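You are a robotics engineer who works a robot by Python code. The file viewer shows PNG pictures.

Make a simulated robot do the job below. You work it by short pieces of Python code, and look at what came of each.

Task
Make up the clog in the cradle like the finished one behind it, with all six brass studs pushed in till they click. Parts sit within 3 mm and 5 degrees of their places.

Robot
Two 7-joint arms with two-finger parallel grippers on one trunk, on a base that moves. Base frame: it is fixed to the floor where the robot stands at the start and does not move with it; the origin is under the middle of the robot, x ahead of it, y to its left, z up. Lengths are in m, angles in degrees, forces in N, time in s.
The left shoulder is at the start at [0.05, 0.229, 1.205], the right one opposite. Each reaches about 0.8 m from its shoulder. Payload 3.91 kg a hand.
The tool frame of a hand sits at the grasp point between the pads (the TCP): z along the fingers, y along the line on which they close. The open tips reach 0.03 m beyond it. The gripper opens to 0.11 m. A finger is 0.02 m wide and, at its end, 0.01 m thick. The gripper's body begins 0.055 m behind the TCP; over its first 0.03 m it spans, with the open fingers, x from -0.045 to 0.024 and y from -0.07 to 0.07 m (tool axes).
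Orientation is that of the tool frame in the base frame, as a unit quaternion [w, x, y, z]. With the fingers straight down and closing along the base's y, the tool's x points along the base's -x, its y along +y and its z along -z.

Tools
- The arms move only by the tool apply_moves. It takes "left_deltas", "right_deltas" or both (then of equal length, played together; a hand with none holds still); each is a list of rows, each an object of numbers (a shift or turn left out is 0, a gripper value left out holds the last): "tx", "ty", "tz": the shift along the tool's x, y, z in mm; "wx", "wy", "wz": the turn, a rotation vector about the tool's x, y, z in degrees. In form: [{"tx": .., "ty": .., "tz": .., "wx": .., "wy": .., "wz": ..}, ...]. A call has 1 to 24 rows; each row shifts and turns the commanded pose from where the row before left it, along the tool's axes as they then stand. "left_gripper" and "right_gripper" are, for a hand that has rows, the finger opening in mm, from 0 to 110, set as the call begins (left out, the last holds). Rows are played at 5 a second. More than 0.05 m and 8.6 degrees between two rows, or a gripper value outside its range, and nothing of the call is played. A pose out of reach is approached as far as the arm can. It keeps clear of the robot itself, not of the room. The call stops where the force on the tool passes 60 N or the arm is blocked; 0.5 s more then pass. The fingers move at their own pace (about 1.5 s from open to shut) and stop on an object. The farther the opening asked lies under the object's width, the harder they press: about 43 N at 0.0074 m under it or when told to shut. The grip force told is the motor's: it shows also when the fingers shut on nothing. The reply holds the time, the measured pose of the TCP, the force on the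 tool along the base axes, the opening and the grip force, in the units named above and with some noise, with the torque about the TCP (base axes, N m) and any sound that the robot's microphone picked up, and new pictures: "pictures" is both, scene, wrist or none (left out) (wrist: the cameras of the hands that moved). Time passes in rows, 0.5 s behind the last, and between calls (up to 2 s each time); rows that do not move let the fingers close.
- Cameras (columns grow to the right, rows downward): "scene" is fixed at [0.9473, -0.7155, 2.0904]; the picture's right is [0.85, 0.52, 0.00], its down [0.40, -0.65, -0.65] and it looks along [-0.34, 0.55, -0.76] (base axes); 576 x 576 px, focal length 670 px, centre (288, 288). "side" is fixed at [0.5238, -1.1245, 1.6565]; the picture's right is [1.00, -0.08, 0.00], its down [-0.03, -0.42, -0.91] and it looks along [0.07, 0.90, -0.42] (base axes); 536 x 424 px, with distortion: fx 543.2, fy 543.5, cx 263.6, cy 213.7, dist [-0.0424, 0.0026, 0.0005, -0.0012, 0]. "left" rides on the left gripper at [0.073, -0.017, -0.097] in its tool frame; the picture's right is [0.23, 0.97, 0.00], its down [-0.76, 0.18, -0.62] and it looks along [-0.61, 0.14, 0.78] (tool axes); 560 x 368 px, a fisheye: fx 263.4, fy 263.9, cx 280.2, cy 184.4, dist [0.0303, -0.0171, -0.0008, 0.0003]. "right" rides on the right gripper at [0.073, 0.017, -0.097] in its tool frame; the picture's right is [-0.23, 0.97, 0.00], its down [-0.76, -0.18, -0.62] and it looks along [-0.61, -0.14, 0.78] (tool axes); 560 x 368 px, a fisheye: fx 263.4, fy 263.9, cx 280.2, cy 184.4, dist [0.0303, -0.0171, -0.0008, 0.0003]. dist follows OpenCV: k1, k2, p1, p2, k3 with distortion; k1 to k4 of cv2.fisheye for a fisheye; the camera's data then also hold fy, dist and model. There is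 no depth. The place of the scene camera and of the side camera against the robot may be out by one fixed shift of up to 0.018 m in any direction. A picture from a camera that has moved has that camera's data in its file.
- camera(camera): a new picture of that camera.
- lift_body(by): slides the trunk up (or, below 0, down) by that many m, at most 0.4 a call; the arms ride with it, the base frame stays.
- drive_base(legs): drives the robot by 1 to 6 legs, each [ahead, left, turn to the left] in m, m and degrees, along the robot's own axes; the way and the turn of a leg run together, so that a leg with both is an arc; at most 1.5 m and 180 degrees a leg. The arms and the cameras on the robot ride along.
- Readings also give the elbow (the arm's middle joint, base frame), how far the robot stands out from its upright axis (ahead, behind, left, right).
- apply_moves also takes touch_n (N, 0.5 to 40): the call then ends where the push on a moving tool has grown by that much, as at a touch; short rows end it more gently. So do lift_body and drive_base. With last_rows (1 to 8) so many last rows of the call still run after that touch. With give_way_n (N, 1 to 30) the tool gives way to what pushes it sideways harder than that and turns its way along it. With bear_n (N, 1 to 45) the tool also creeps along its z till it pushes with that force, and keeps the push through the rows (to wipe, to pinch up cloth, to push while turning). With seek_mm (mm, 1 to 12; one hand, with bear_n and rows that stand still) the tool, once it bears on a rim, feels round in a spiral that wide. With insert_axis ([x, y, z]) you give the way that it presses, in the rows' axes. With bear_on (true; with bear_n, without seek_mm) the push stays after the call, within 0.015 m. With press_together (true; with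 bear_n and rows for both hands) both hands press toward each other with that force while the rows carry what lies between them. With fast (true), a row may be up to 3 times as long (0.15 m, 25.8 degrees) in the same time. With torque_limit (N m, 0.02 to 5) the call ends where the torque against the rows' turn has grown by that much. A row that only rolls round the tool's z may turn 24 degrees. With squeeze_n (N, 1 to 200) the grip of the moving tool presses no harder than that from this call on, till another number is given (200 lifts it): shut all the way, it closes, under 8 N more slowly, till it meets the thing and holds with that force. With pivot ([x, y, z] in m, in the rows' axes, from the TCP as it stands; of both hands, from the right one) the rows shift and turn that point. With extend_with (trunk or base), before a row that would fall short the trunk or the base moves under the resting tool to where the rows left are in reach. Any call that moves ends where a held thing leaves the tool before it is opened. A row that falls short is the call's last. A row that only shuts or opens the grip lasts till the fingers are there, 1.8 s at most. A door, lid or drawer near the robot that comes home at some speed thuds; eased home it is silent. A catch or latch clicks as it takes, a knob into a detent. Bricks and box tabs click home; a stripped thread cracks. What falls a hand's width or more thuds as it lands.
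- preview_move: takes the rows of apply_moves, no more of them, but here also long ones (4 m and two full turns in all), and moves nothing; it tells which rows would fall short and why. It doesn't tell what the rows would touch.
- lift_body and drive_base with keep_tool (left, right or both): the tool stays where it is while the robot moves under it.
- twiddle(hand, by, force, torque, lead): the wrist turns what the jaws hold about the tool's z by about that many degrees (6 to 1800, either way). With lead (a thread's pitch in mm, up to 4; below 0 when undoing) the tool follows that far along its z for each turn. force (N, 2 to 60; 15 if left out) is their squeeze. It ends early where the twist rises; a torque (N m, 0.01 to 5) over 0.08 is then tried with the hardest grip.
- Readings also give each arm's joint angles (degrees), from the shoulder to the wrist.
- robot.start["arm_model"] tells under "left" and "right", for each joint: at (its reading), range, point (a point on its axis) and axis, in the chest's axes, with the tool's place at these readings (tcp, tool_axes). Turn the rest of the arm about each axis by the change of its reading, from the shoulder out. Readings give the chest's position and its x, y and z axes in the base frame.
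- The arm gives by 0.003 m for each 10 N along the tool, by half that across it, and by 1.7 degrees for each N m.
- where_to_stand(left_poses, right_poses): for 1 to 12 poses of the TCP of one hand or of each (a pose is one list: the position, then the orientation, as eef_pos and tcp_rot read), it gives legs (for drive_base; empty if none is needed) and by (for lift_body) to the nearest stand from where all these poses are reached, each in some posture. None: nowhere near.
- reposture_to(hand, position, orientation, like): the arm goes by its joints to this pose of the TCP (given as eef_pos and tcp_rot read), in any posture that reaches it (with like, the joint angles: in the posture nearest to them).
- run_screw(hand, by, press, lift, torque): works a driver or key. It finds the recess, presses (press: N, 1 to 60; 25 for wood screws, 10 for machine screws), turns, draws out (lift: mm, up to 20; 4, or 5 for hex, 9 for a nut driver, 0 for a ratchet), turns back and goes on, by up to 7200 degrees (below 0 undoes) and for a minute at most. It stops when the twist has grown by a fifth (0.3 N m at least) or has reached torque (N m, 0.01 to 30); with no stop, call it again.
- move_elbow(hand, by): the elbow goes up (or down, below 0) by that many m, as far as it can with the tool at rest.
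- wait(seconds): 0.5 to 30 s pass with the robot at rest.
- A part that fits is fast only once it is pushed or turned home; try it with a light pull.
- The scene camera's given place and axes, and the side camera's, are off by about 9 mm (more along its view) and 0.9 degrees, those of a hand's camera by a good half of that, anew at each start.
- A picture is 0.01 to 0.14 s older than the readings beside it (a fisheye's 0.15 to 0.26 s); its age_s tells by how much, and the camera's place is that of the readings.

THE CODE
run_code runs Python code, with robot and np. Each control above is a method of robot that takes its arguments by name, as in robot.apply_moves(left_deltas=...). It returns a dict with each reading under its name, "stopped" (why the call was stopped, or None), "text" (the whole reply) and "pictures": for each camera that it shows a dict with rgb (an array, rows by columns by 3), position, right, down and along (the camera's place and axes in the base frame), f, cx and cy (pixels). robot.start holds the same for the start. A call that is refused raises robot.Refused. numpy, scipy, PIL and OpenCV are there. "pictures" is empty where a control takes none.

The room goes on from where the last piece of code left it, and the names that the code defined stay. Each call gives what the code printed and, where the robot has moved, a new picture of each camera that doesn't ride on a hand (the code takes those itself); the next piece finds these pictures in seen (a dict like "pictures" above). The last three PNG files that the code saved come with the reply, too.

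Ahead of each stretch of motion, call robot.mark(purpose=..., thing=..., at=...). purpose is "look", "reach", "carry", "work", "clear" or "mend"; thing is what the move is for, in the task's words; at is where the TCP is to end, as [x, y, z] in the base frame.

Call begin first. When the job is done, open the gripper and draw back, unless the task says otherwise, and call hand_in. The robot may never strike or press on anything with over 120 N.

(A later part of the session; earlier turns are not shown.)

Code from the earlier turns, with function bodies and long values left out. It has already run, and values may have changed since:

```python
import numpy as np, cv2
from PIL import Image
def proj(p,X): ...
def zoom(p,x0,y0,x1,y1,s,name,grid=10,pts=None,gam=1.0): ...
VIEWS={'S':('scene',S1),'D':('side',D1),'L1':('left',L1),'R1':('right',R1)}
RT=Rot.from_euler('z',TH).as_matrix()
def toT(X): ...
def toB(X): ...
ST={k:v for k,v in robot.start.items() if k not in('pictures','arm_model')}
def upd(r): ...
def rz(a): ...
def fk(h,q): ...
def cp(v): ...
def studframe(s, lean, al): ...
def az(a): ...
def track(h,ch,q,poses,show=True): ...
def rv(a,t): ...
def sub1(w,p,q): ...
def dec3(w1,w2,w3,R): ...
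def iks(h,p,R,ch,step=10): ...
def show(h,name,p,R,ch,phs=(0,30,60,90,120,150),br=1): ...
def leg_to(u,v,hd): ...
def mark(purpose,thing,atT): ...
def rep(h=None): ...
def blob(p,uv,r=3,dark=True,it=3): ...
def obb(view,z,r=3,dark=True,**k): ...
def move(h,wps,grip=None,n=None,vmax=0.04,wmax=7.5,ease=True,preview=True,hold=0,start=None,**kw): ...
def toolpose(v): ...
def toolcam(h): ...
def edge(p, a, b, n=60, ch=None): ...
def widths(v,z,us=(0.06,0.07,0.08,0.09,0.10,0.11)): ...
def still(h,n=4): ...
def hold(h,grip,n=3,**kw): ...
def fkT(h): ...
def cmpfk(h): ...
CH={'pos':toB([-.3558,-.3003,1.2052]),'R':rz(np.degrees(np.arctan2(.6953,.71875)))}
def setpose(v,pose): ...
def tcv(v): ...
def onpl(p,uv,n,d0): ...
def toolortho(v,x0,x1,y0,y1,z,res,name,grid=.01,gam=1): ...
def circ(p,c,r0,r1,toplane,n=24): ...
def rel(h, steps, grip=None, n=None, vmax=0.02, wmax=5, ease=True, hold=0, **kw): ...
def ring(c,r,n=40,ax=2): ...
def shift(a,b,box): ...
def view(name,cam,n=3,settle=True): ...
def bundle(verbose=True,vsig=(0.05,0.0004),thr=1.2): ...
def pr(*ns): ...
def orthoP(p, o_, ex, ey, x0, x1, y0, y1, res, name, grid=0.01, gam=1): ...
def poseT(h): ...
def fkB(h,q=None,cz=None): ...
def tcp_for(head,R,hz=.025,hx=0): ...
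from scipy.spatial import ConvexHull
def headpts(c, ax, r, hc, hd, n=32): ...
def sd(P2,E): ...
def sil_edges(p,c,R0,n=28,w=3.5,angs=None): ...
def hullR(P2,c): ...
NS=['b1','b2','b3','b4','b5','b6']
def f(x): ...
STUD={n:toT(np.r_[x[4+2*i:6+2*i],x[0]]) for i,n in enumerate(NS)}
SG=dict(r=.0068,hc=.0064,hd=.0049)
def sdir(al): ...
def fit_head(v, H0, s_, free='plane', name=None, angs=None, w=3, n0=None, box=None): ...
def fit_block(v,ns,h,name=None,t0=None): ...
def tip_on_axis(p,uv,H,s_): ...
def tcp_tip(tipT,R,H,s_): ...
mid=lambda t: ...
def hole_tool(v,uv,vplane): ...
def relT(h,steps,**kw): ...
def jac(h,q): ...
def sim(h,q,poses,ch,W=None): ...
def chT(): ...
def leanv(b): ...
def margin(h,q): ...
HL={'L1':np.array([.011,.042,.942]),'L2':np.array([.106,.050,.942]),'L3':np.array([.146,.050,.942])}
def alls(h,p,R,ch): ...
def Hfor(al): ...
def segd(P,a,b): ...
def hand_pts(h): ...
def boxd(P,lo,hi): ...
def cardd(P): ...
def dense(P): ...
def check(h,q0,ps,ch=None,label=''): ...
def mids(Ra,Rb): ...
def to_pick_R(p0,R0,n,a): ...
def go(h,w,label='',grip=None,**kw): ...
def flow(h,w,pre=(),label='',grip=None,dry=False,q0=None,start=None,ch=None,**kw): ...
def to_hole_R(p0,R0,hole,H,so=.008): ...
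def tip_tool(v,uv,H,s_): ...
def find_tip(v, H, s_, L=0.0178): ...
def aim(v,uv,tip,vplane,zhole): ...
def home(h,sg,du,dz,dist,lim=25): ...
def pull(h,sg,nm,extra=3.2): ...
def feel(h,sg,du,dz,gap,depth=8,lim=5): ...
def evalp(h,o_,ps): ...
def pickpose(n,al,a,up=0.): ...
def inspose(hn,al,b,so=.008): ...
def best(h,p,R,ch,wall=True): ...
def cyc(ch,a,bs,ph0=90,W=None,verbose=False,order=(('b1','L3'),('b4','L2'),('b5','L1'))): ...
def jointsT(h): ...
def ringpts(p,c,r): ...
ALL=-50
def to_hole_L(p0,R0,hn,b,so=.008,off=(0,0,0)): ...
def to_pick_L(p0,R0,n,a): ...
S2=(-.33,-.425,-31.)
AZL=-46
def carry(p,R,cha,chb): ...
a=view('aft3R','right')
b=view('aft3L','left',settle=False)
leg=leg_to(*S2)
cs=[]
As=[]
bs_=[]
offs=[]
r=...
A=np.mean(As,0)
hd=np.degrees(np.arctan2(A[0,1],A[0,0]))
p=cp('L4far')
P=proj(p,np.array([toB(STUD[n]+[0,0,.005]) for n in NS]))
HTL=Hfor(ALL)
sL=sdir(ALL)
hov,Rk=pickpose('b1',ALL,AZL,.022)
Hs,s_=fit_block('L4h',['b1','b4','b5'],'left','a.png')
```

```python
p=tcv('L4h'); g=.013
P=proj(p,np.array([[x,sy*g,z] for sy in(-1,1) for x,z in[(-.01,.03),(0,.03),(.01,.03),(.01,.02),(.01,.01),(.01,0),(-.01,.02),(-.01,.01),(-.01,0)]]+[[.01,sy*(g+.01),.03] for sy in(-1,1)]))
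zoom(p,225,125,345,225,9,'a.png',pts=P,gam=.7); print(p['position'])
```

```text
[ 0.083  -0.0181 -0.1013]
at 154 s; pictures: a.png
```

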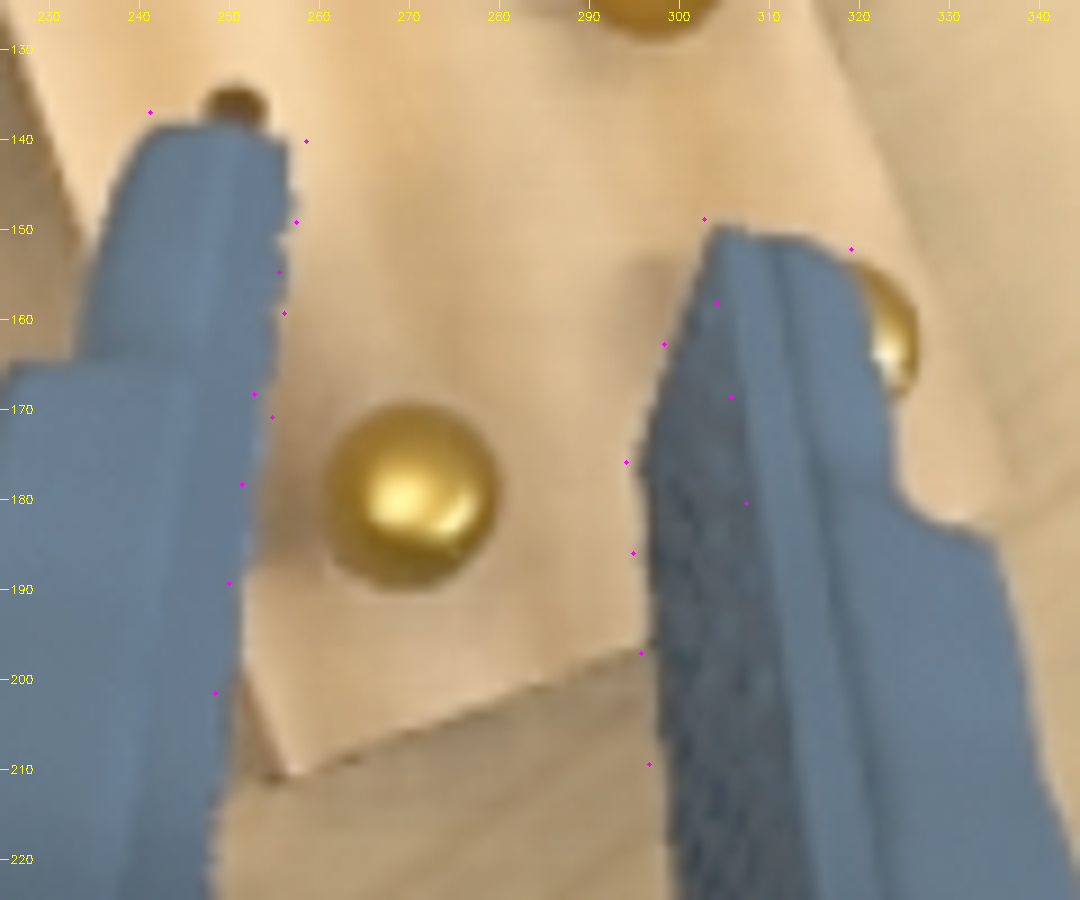

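```python
d=(Hs['b1']-HTL)*1e3-.4*sL
rel('left',[tuple(d)],n=4)
view('L4g','left'); Hs,s_=fit_block('L4g',['b1','b5'],'left','a.png'); print((Hs['b1']-HTL)*1e3,s_,poseT('left')[1]@(Hs['b1']-HTL)*1e3)
```

```text
>> left joints allow a turn about the tool's z of: [280.0, -120.0]
t 155.5 stopped None base [-0.338  -0.4253] -30.7 chest z 1.2035
left [ 0.2136 -0.7859  0.8982] z [ 0.529 -0.551 -0.646] x [ 0.447 -0.466  0.764] F [-0.2 -0.1  1. ] M [ 0.03 -0.01  0.02] open 0.0261 0.1 
   q [80.9, 3.9, -113.0, 61.2, -142.9, 38.9, 80.4] elbow [ 0.089 -0.41   1.149]
L4g block in table frame [ 254.3504 -824.7033  871.558 ] edge bias -0.21 res 0.14
[-1.1517  0.107  -0.332 ] [-0.7655  0.0011  0.6434] [-0.766   0.6442 -0.6681]
at 156 s; pictures: scene, side, a.png
```

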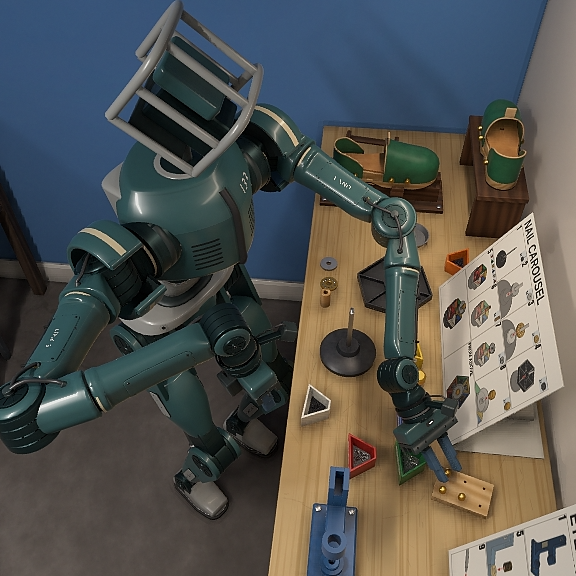

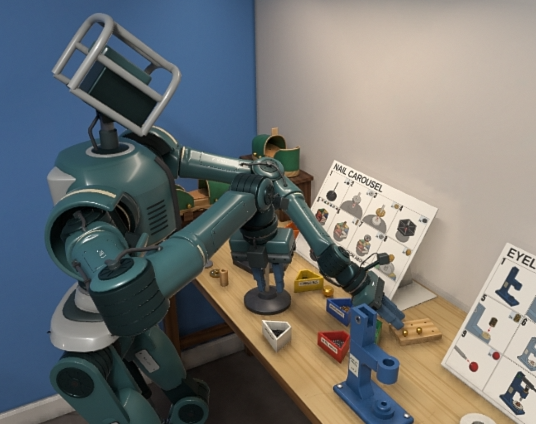

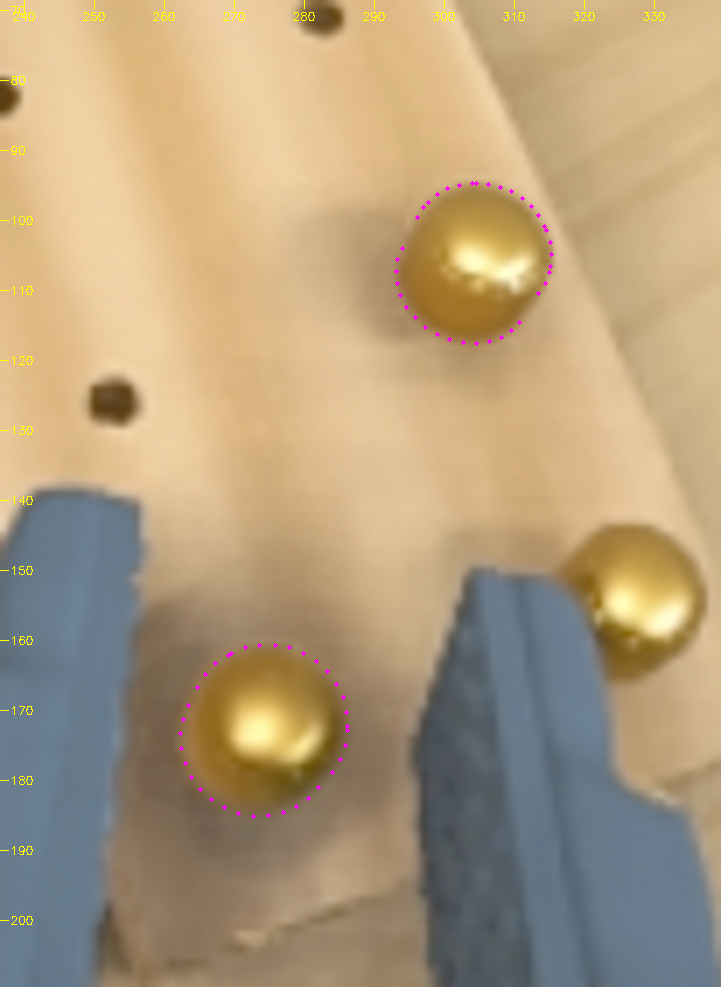

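```python
relT('left',[(-.7,.6,-1.3)],n=1,ease=False)
view('L4g2','left'); Hs,s_=fit_block('L4g2',['b1','b5'],'left'); print((Hs['b1']-HTL)*1e3,poseT('left')[1]@(Hs['b1']-HTL)*1e3)
hold('left',0,1,squeeze_n=200)
view('L4c','left'); p=tcv('L4c'); P2=proj(p,headpts(Hs['b1'],-s_,**SG)); zoom(p,235,90,345,215,8,'a.png',pts=P2[ConvexHull(P2).vertices],gam=.7)
```

```text
>> left joints allow a turn about the tool's z of: [280.0, -120.0]
t 156.5 stopped None base [-0.338  -0.4253] -30.7 chest z 1.2035
left [ 0.2132 -0.7852  0.8983] z [ 0.53  -0.552 -0.644] x [ 0.445 -0.465  0.765] F [0.5 0.8 0.8] M [0.   0.01 0.01] open 0.0261 0.1 
   q [80.9, 4.1, -113.0, 61.6, -143.4, 39.0, 80.8] elbow [ 0.09  -0.408  1.148]
L4g2 block in table frame [ 254.2622 -824.3924  871.1019] edge bias -0.22 res 0.15
[ 0.3187 -0.1158  0.1247] [ 0.2918 -0.1368  0.1634]
>> left joints allow a turn about the tool's z of: [280.0, -120.0]
t 157.8 stopped None base [-0.338  -0.4253] -30.7 chest z 1.2035
left [ 0.2132 -0.7852  0.8983] z [ 0.53  -0.552 -0.644] x [ 0.445 -0.465  0.765] F [ 1.   0.2 -0.7] M [ 0.01 -0.   -0.02] open 0.0121 42.7 
   q [80.9, 4.1, -113.0, 61.6, -143.4, 39.0, 80.8] elbow [ 0.09  -0.408  1.148]
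at 158 s; pictures: scene, side, a.png
```

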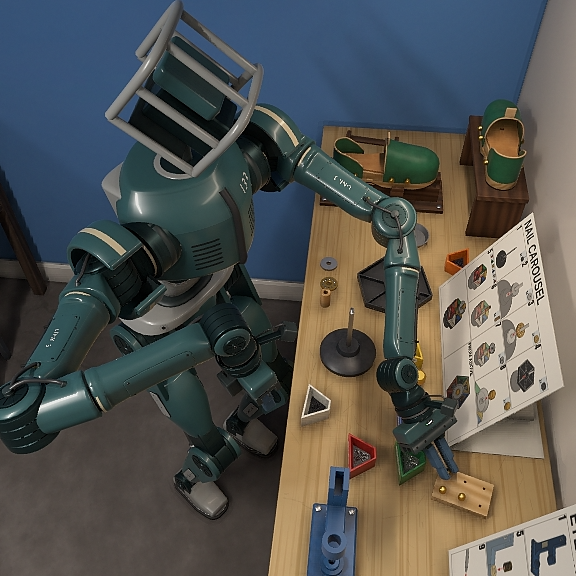

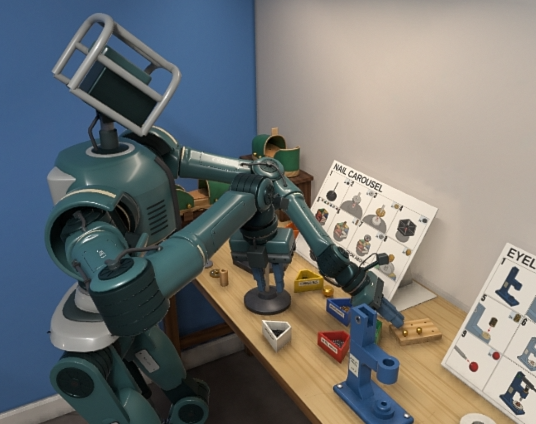

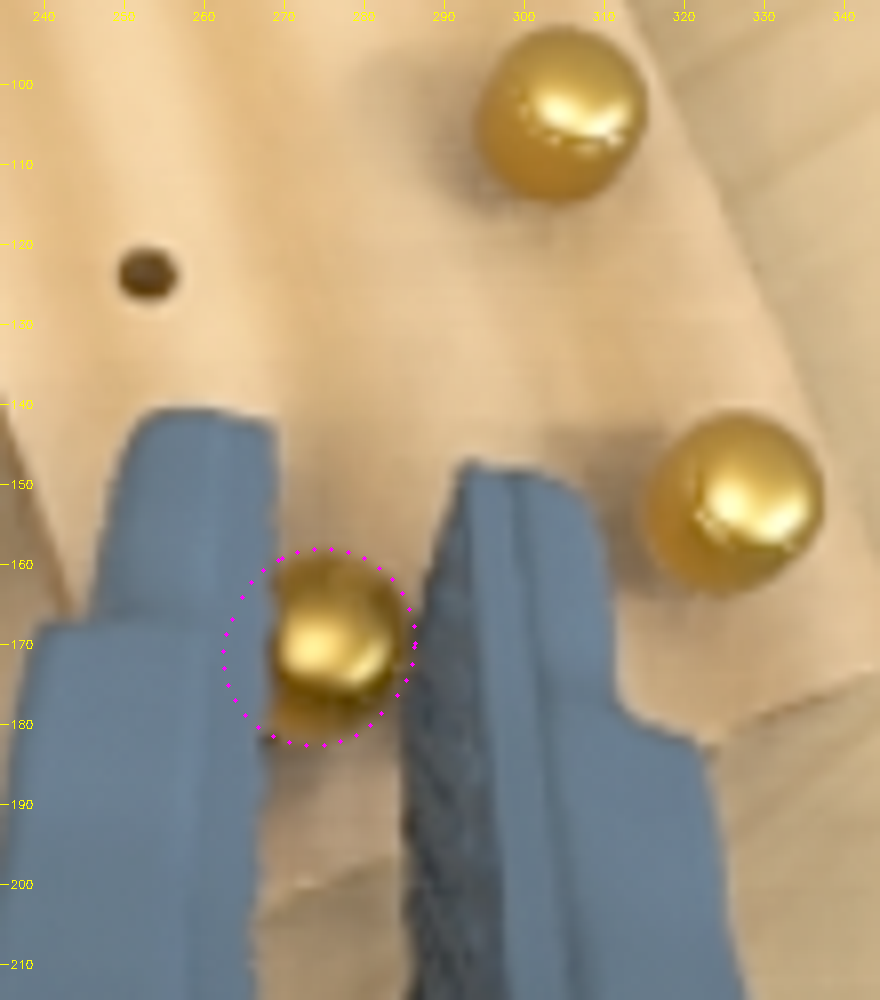

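```python
H4=Hs['b1'].copy(); s4=s_.copy(); BL=dict(L1=-8,L2=5,L3=10)
def carryL(hn,H,s,name,dry=False,up=.021,so=.008):
    p0,R0=poseT('left'); Ri=studframe((0,-1,0),leanv(BL[hn]),ALL); pre=HL[hn]+[0,so,-.0005]-Ri@(H+.0175*s); m_=mids(R0,Ri)
    mid=np.array([pre[0]*.6+.08,.03,1.095])
    w1=[(p0+[-.015,.03,.10],m_(.05)),(np.array([.22,-.50,1.085]),m_(.33)),(np.array([.215,-.2,1.11]),m_(.66)),(mid,m_(.93))]
    look=pre-up*leanv(BL[hn])-Ri[:,1]*.003
    if not dry: mark('carry',name,pre)
    q=flow('left',w1,pre=[(p0+[0,0,.006],R0),(p0+[0,0,.019],R0)],label='swing',dry=dry)
    return pre,look,Ri,q,(mid,m_(.93))
pre,look,Ri,q,st=carryL('L3',H4,s4,'brass stud 4',dry=True)
flow('left',[(look+[0,.001,.045],Ri),(look,Ri)],dry=True,q0=q,start=st,label='down'); print(pre,look)
```

```text
swing step 50 mm 7.2 deg 24 rows; end q [106 119 -86  74 -62 102  72] elbow [-0.14  0.05  1.17] err 0.0 maxdq 9 {'rod-arm': 65, 'rod-hand': 142, 'card': 32, 'wall': 107, 'bins': 8, 'clog': 38, 'press': 118, 'model': 53, 'limit': 13}
down step 41 mm 4.2 deg 5 rows; end q [ 112  118 -108   53  -61  100   56] elbow [-0.13  0.05  1.15] err 0.0 maxdq 8 {'rod-arm': 331, 'rod-hand': 563, 'card': 368, 'wall': 29, 'bins': 189, 'clog': 20, 'press': 909, 'model': 89, 'limit': 9}
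[0.1432 0.1025 0.958 ] [0.1366 0.1025 0.9782]
at 158 s; pictures: none, as the robot has not moved
```

```python
BL['L3']=12
def carryL(hn,H,s,name,dry=False,up=.021,so=.008):
    p0,R0=poseT('left'); Ri=studframe((0,-1,0),leanv(BL[hn]),ALL); pre=HL[hn]+[0,so,-.0005]-Ri@(H+.0175*s); m_=mids(R0,Ri)
    mid=np.array([pre[0]*.5+.095,-.02,1.10])
    w1=[(p0+[-.015,.035,.10],m_(.05)),(np.array([.215,-.50,1.08]),m_(.33)),(np.array([.21,-.22,1.10]),m_(.65)),(mid,m_(.87))]
    look=pre-up*leanv(BL[hn])-Ri[:,1]*.003
    if not dry: mark('carry',name,pre)
    q=flow('left',w1,pre=[(p0+[0,0,.006],R0),(p0+[0,0,.019],R0)],label='swing',dry=dry)
    return pre,look,Ri,q,(mid,m_(.87))
def downL(look,Ri,dry=False,**kw):
    p0,R0=kw.get('start') or poseT('left'); m_=mids(R0,Ri)
    return flow('left',[(np.array([look[0]*.8+p0[0]*.2,look[1]-.035,1.078]),m_(.7)),(look+[0,0,.04],Ri),(look,Ri)],dry=dry,label='down',**kw)
pre,look,Ri,q,st=carryL('L3',H4,s4,'brass stud 4',dry=True); downL(look,Ri,dry=True,q0=q,start=st)
pre,look,Ri,q,st=carryL('L3',H4,s4,'brass stud 4')
view('L4m','left'); Image.fromarray(VIEWS['L4m'][1]['rgb']).resize((1120,736),Image.BICUBIC).save('a.png')
downL(look,Ri,dry=True)
```

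```text
swing step 46 mm 6.6 deg 24 rows; end q [106 122 -86  89 -62  95  72] elbow [-0.16  0.05  1.16] err 0.0 maxdq 9 {'rod-arm': 65, 'rod-hand': 138, 'card': 32, 'wall': 159, 'bins': 8, 'clog': 39, 'press': 118, 'model': 55, 'limit': 20}
down step 41 mm 5.2 deg 7 rows; end q [ 111  119 -107   54  -60   98   55] elbow [-0.14  0.05  1.15] err 0.0 maxdq 8 {'rod-arm': 331, 'rod-hand': 517, 'card': 321, 'wall': 29, 'bins': 189, 'clog': 18, 'press': 856, 'model': 88, 'limit': 11}
swing step 46 mm 6.6 deg 24 rows; end q [106 122 -86  89 -62  95  72] elbow [-0.16  0.05  1.16] err 0.0 maxdq 9 {'rod-arm': 65, 'rod-hand': 138, 'card': 32, 'wall': 159, 'bins': 8, 'clog': 39, 'press': 118, 'model': 55, 'limit': 20}
>> left joints allow a turn about the tool's z of: [250.0, -180.0]
t 163.5 stopped None base [-0.338  -0.4253] -30.7 chest z 1.2007
left [ 0.1642 -0.0195  1.0979] z [ 0.188 -0.593 -0.783] x [ 0.416  0.77  -0.484] F [ 0.2  0.5 -0.4] M [-0.    0.01  0.03] open 0.0121 43.2 
   q [105.7, 122.2, -86.0, 88.9, -61.6, 95.2, 72.0] elbow [-0.158  0.057  1.162]
down step 41 mm 5.2 deg 7 rows; end q [ 111  119 -107   54  -59   98   55] elbow [-0.14  0.05  1.15] err 0.0 maxdq 8 {'rod-arm': 329, 'rod-hand': 517, 'card': 322, 'wall': 29, 'bins': 189, 'clog': 19, 'press': 856, 'model': 89, 'limit': 11}
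at 164 s; pictures: scene, side, a.png
```

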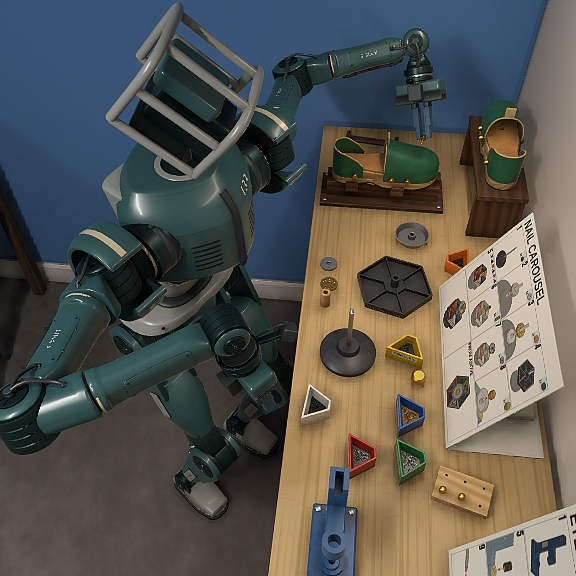

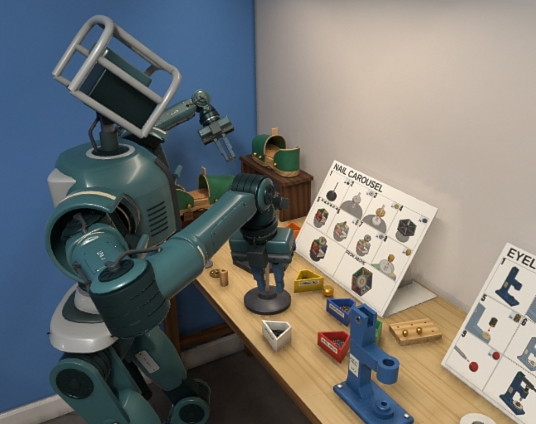

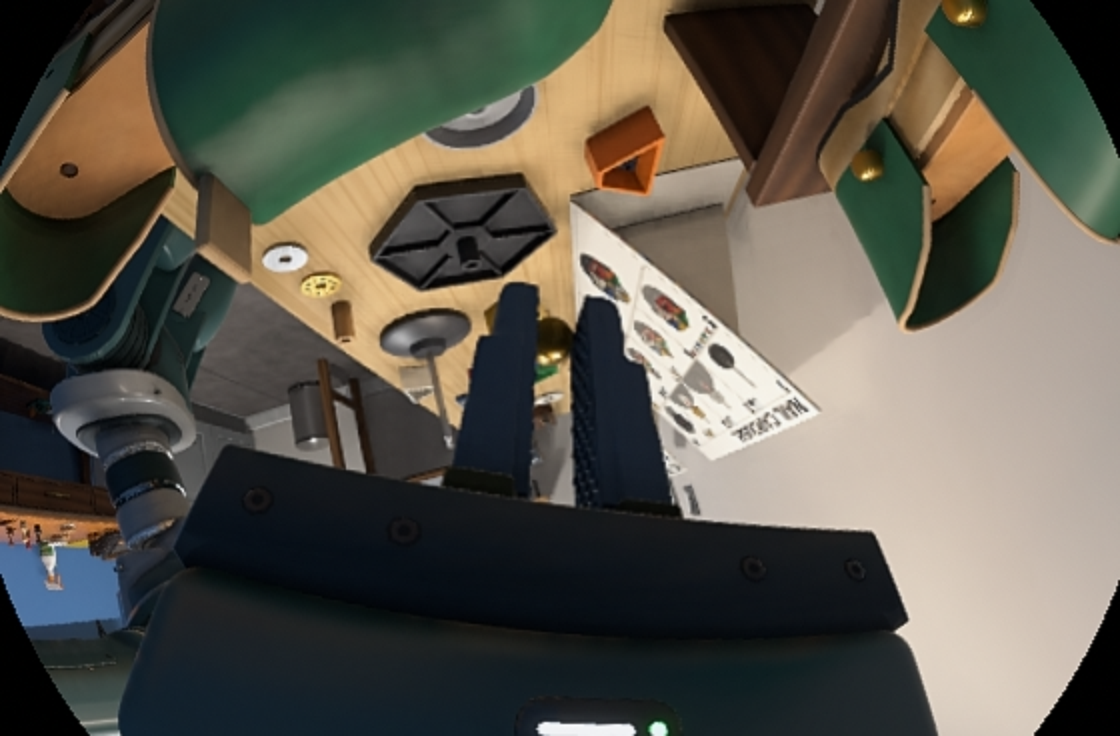

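```python
downL(look,Ri)
view('L4a','left'); p=cp('L4a'); P=proj(p,np.array([toB(HL[k]) for k in HL])); print(P)
zoom(p,150,60,390,230,5,'a.png',pts=P,gam=.55); Image.fromarray(VIEWS['L4a'][1]['rgb']).resize((1120,736),Image.BICUBIC).save('b.png')
```

```text
down step 41 mm 5.2 deg 7 rows; end q [ 111  119 -107   54  -59   98   55] elbow [-0.14  0.05  1.15] err 0.0 maxdq 8 {'rod-arm': 329, 'rod-hand': 517, 'card': 322, 'wall': 29, 'bins': 189, 'clog': 19, 'press': 856, 'model': 89, 'limit': 11}
>> left joints allow a turn about the tool's z of: [230.0, -130.0]
t 165.9 stopped None base [-0.338  -0.4253] -30.7 chest z 1.201
left [0.1362 0.1007 0.9786] z [ 0.163 -0.644 -0.747] x [ 0.135  0.765 -0.63 ] F [ 0.2  0.4 -0.2] M [0.04 0.01 0.01] open 0.0121 42.6 
   q [107.9, 119.1, -107.1, 55.1, -56.6, 96.8, 54.4] elbow [-0.138  0.051  1.149]
[[101.7229 162.1256]
 [220.2297 153.3018]
 [276.0195 152.0937]]
at 166 s; pictures: scene, side, a.png, b.png
```

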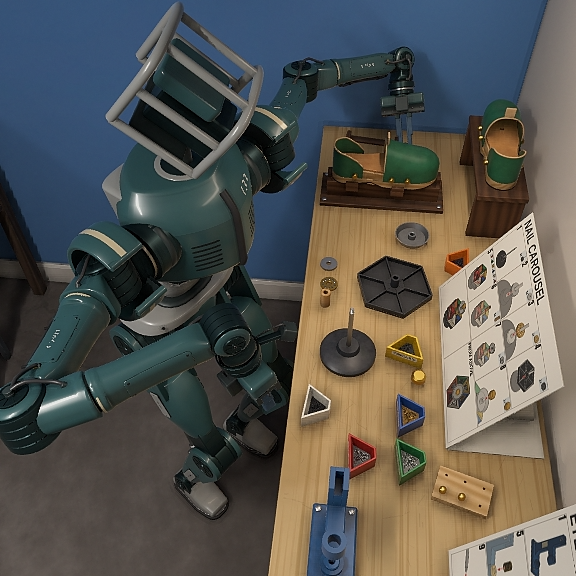

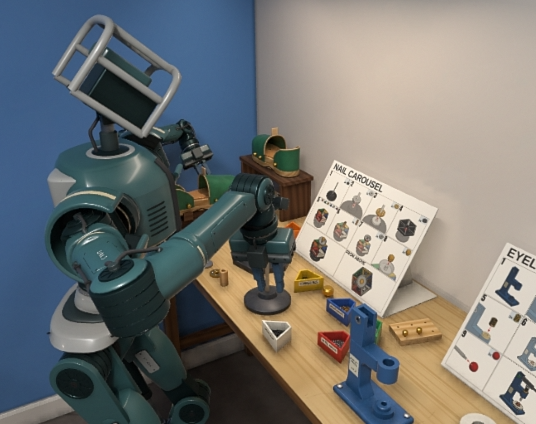

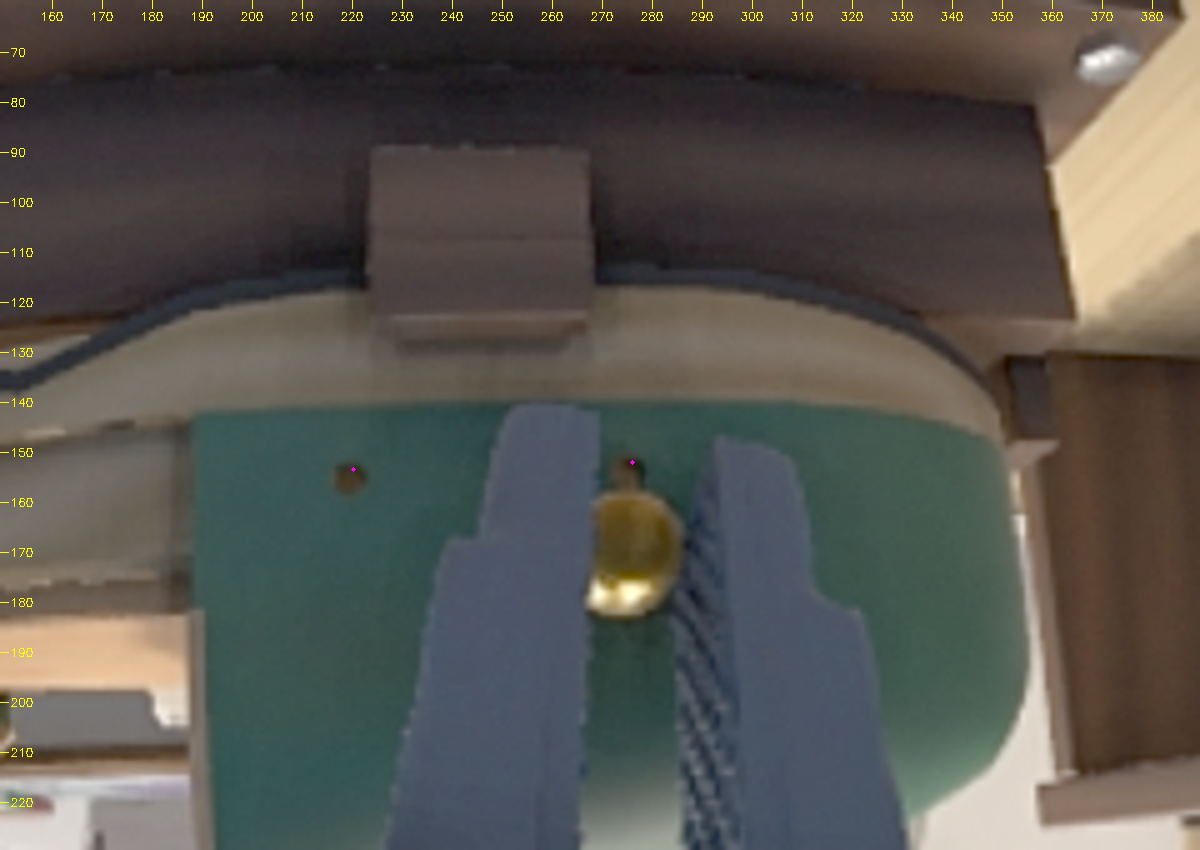

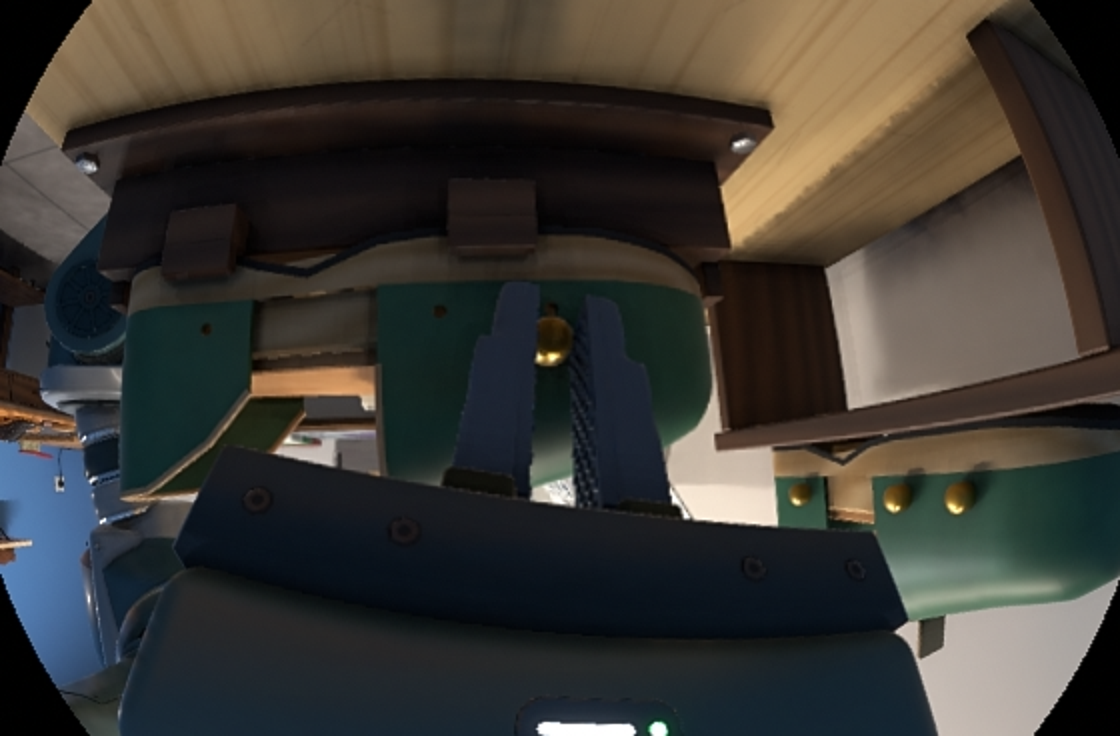

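```python
def holec(v,uv,r=6,ymax=None):
    im=VIEWS[v][1]['rgb'].astype(float); g=im[...,0]-im[...,1]; g=cv2.GaussianBlur(g,(0,0),.5)
    l=im[...,1]; x0,y0=uv
    for it in range(3):
        yy,xx=np.mgrid[int(y0)-r-1:int(y0)+r+2,int(x0)-r-1:int(x0)+r+2]; d=np.hypot(xx-x0,yy-y0); G=g[yy,xx]
        ring=(d>r-1)&(d<=r+.5); 
        if ymax: ring&=yy<=ymax
        bg=np.median(G[ring]); fg=np.median(G[d<1.8]); w=np.clip((G-bg)/(fg-bg),0,1)*(d<r-.8); w[w<.2]=0
        if ymax: w*=yy<=ymax
        x0,y0=(w*xx).sum()/w.sum(),(w*yy).sum()/w.sum()
    return np.array([x0,y0]),np.sqrt(w.sum()/np.pi)
u2,r2=holec('L4a',(219.5,155)); u1,r1=holec('L4a',(103,164)); u3,r3=holec('L4a',(275.2,153.7),5,157); print(u1,r1,u2,r2,u3,r3)
def holeT(v,uv,vp):
    h_,R_=hole_tool(v,uv,vp); return toT(toolpose(v)[0])+R_@h_
for vp in(.047,.05,.053): print(vp,holeT('L4a',u2,vp)*1e3,holeT('L4a',u3,vp)*1e3,holeT('L4a',u1,vp-.008)*1e3)
p=tcv('L4a'); P2=proj(p,headpts(H4,-s4,**SG)); zoom(p,205,135,300,195,12,'a.png',pts=np.vstack([u2,u3,P2[ConvexHull(P2).vertices]]),gam=.5)
```

```text
[102.8828 164.4747] 2.9285110555871467 [219.4658 155.3671] 3.295102640838482 [274.8509 154.4361] 3.149133801291332
0.047 [105.3152  47.     942.5903] [145.5665  47.     942.8444] [ 10.6455  39.     943.0629]
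0.05 [105.4406  50.     943.5051] [145.0301  50.     943.755 ] [ 12.2568  42.     943.9318]
0.053 [105.5661  53.     944.4199] [144.4937  53.     944.6656] [ 13.8681  45.     944.8007]
at 166 s; pictures: a.png
```

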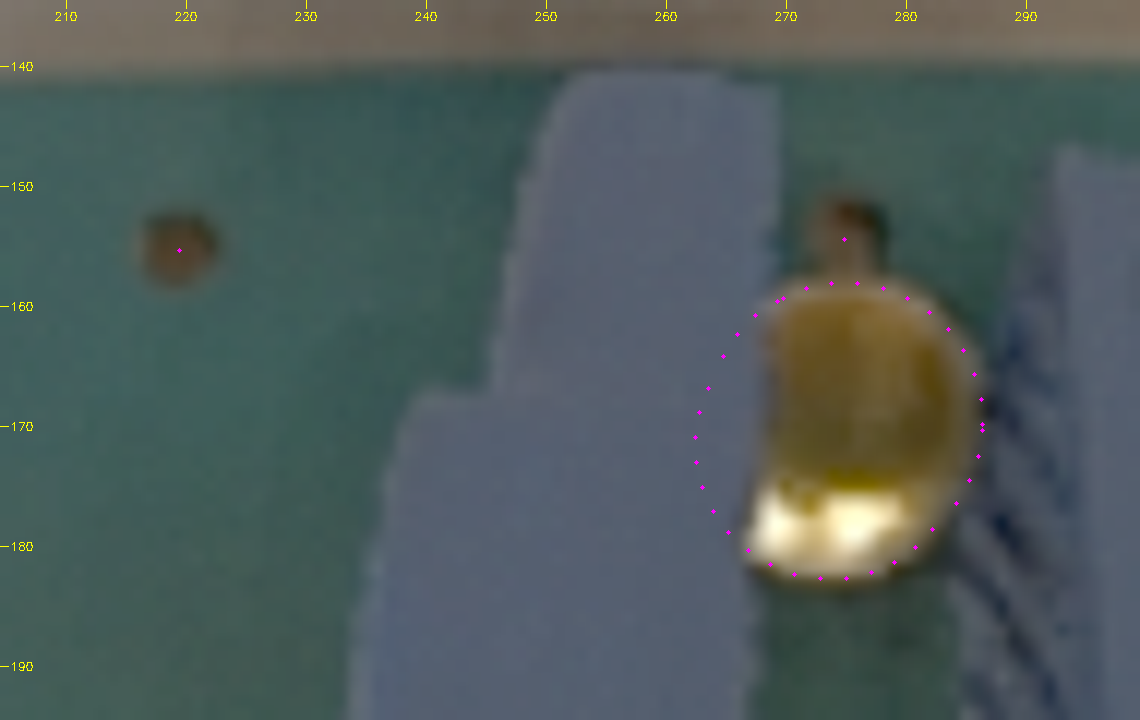

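```python
def tipT(H,s,v=None):
    if v: pb,Rb=toolpose(v); p_,R_=toT(pb),RT.T@Rb
    else: p_,R_=poseT('left')
    return p_+R_@(H+.0175*s),R_@s
hL3=holeT('L4a',(275.2,154.1),.0485); hL2=holeT('L4a',u2,.0485); tp,sd3=tipT(H4,s4,'L4a'); print(hL3,hL2,tp,sd3)
d=(hL3+[0,.0045,0]-tp)*1e3; print(d)
relT('left',[(d[0]*.7,d[1]*.2,d[2]*.7),tuple(d)],n=4)
view('L4b','left'); p=cp('L4b'); P=proj(p,np.array([toB(hL2),toB(hL3)])); print(P)
u2b,_=holec('L4b',P[0]); h2=holeT('L4b',u2b,.0485); tp,sd3=tipT(H4,s4,'L4b'); print('L2 now',h2*1e3,'offset hole-tip',(h2+hL3-hL2-tp)*1e3,sd3)
zoom(p,195,135,315,205,9,'a.png',pts=np.vstack([P,u2b]),gam=.5)
```

```text
[0.1456 0.0485 0.943 ] [0.1054 0.0485 0.943 ] [0.1392 0.0562 0.9621] [ 0.0009 -1.     -0.0007]
[  6.3666  -3.2429 -19.0554]
>> left joints allow a turn about the tool's z of: [230.0, -130.0]
t 167.4 stopped None base [-0.338  -0.4253] -30.7 chest z 1.201
left [0.1421 0.0994 0.9594] z [ 0.162 -0.644 -0.748] x [ 0.132  0.765 -0.63 ] F [ 0.4 -0.1 -0.2] M [-0.   -0.01  0.01] open 0.0121 43.2 
   q [110.4, 117.7, -112.3, 52.7, -55.6, 94.9, 52.4] elbow [-0.127  0.049  1.15 ]
[[209.9816 180.8053]
 [267.7018 178.7711]]
L2 now [105.5097  48.5    943.5669] offset hole-tip [-0.3206 -5.9521 -0.0648] [ 0.002  -1.      0.0007]
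at 168 s; pictures: scene, side, a.png
```

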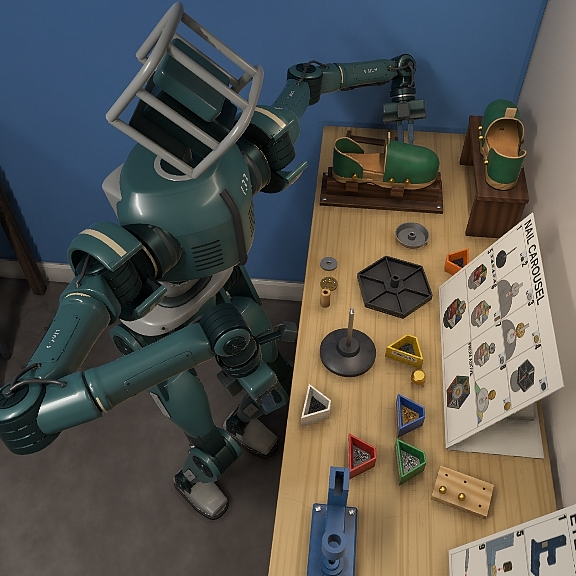

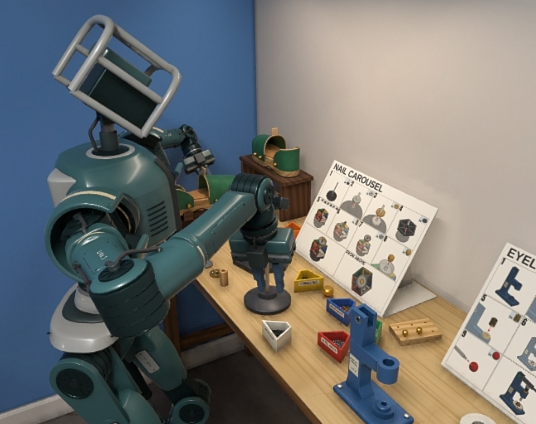

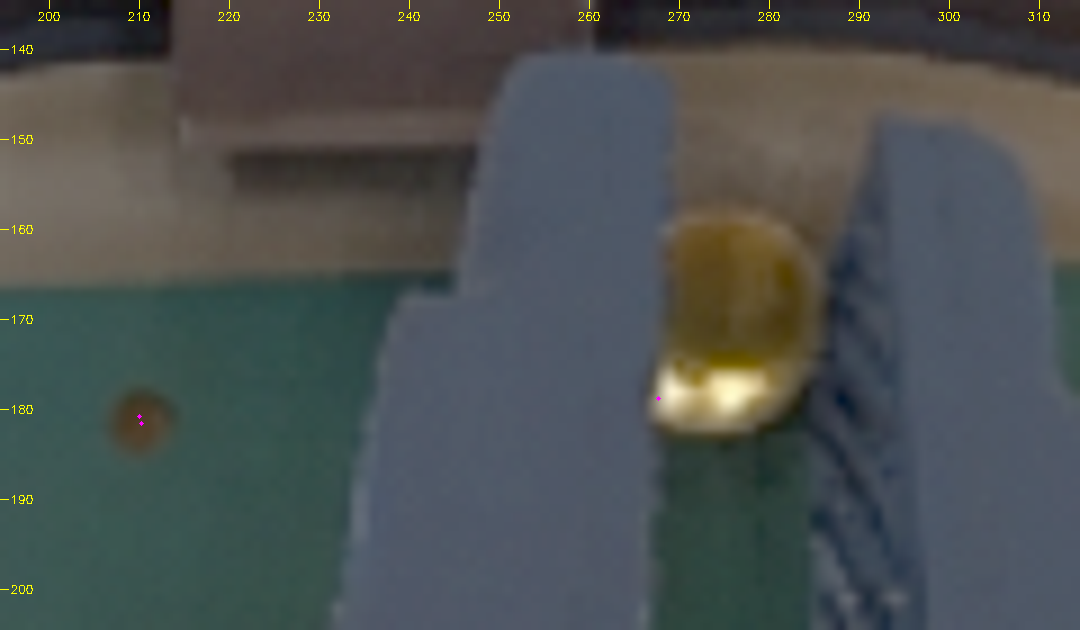

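```python
mark('work','brass stud 4',poseT('left')[0]+[0,-.0235,0])
print(feel('left',-1,-.3,0,6,depth=7))
def chk(v,uvp,vp,dh,H,s):
    view(v,'left'); p=cp(v); P=proj(p,toB(uvp)); ub,_=holec(v,P); h2=holeT(v,ub,vp); tp,sd3=tipT(H,s,v); print('landmark',h2*1e3,'offset hole-tip',(h2+dh-tp)*1e3,sd3)
    P2=proj(tcv(v),headpts(H,-s,**SG)); zoom(p,195,135,345,205,7,'a.png',pts=np.vstack([ub,P2[ConvexHull(P2).vertices]]),gam=.5)
chk('L4d',hL2,.0485,hL3-hL2,H4,s4)
```

```text
>> left joints allow a turn about the tool's z of: [230.0, -130.0]
t 170.2 stopped None base [-0.338  -0.4253] -30.7 chest z 1.201
left [0.1416 0.0859 0.9593] z [ 0.162 -0.644 -0.748] x [ 0.134  0.765 -0.629] F [ 0.2 -0.2 -0.1] M [-0.02  0.01  0.01] open 0.0121 43.0 
   q [109.3, 119.6, -111.4, 58.1, -55.6, 92.8, 55.0] elbow [-0.138  0.05   1.15 ]
moved [ -0.9074 -13.1059  -0.6541]
None
landmark [105.1914  48.5    943.091 ] offset hole-tip [0.7008 6.7751 0.1647] [ 0.0022 -1.     -0.0001]
at 171 s; pictures: scene, side, a.png
```

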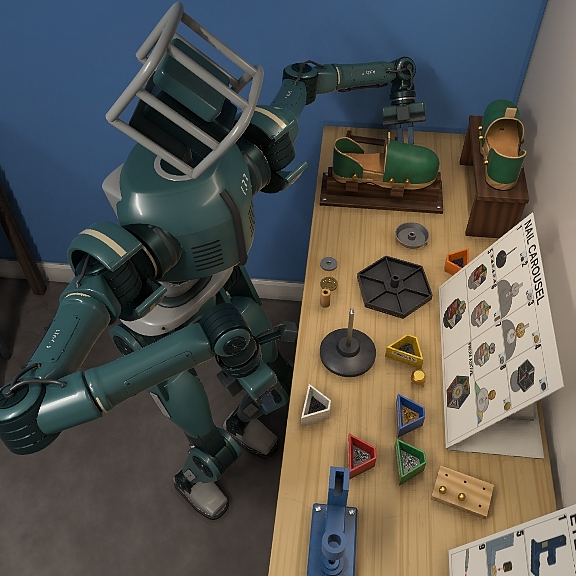

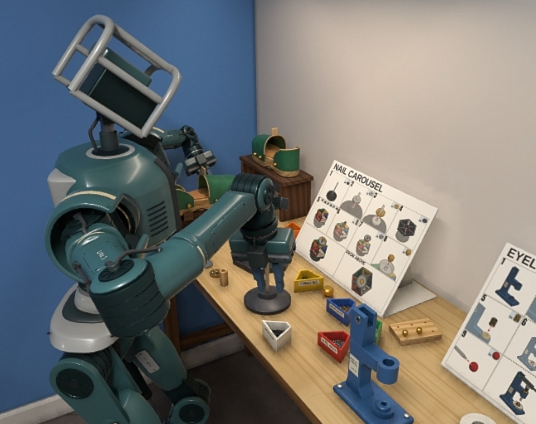

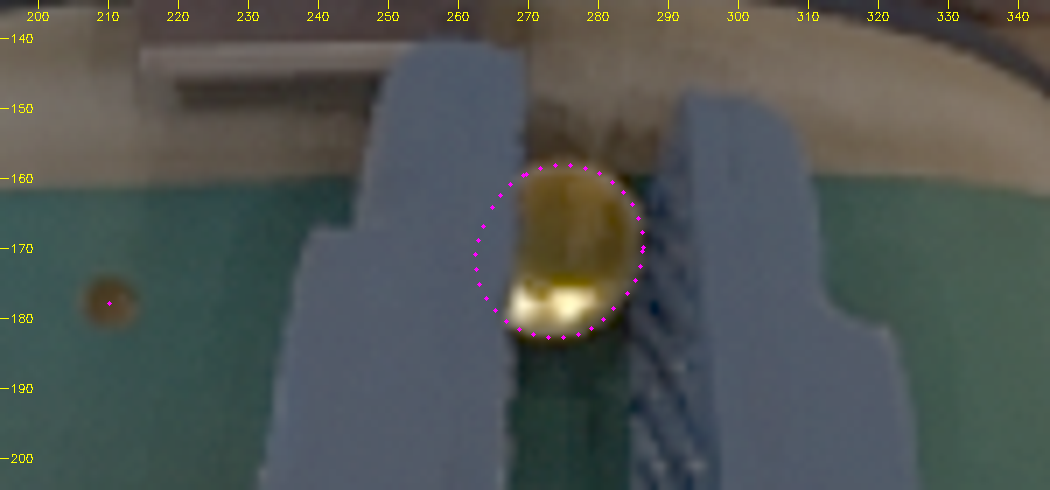

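```python
def pullL(nm,extra=3.2):
    a=view(nm+'a','left'); F=abs((RT.T@np.array(ST['left_force']))[1]); P2=poseT('left')[0]
    relT('left',[(0,(F*.42+extra),0)],n=4,ease=False,hold=3); print('moved',(poseT('left')[0]-P2)*1e3,'mean force',RT.T@np.array(ST['left_mean force'])); b=view(nm+'b','left',settle=False)
    A_=np.vstack([np.array(Image.fromarray(q['rgb'][120:215,170:370]).resize((1200,570),Image.BICUBIC)) for q in(a,b)]); Image.fromarray((255*(A_/255.)**.5).astype(np.uint8)).save('a.png')
ok=home('left',-1,.8,.4,17); print(ok)
if ok: pullL('L40')
```

```text
>> left joints allow a turn about the tool's z of: [230.0, -130.0]
>> heard: snap
t 173.0 stopped None base [-0.3379 -0.4252] -30.7 chest z 1.2004
left [0.1415 0.075  0.96  ] z [ 0.167 -0.636 -0.753] x [ 0.129  0.771 -0.623] F [ 0.9 16.   2.1] M [ 0.18 -0.01 -0.06] open 0.0121 42.9 
   q [108.1, 121.2, -110.3, 62.8, -55.9, 90.7, 57.7] elbow [-0.148  0.049  1.149]
moved [  0.2918 -11.2395   0.7843]
True
>> left joints allow a turn about the tool's z of: [230.0, -130.0]
t 175.0 stopped None base [-0.338  -0.4254] -30.7 chest z 1.2009
left [0.1425 0.0776 0.9593] z [ 0.159 -0.644 -0.748] x [ 0.136  0.765 -0.63 ] F [-4.1 -6.1 -1.5] M [ 0.06  0.02 -0.06] open 0.0121 43.0 
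   q [108.5, 120.2, -111.2, 60.7, -55.2, 91.6, 56.3] elbow [-0.142  0.051  1.148]
moved [ 0.8052  2.3085 -1.0448] mean force [-2.589  -4.5236 -1.24  ]
at 175 s; pictures: scene, side, a.png
```

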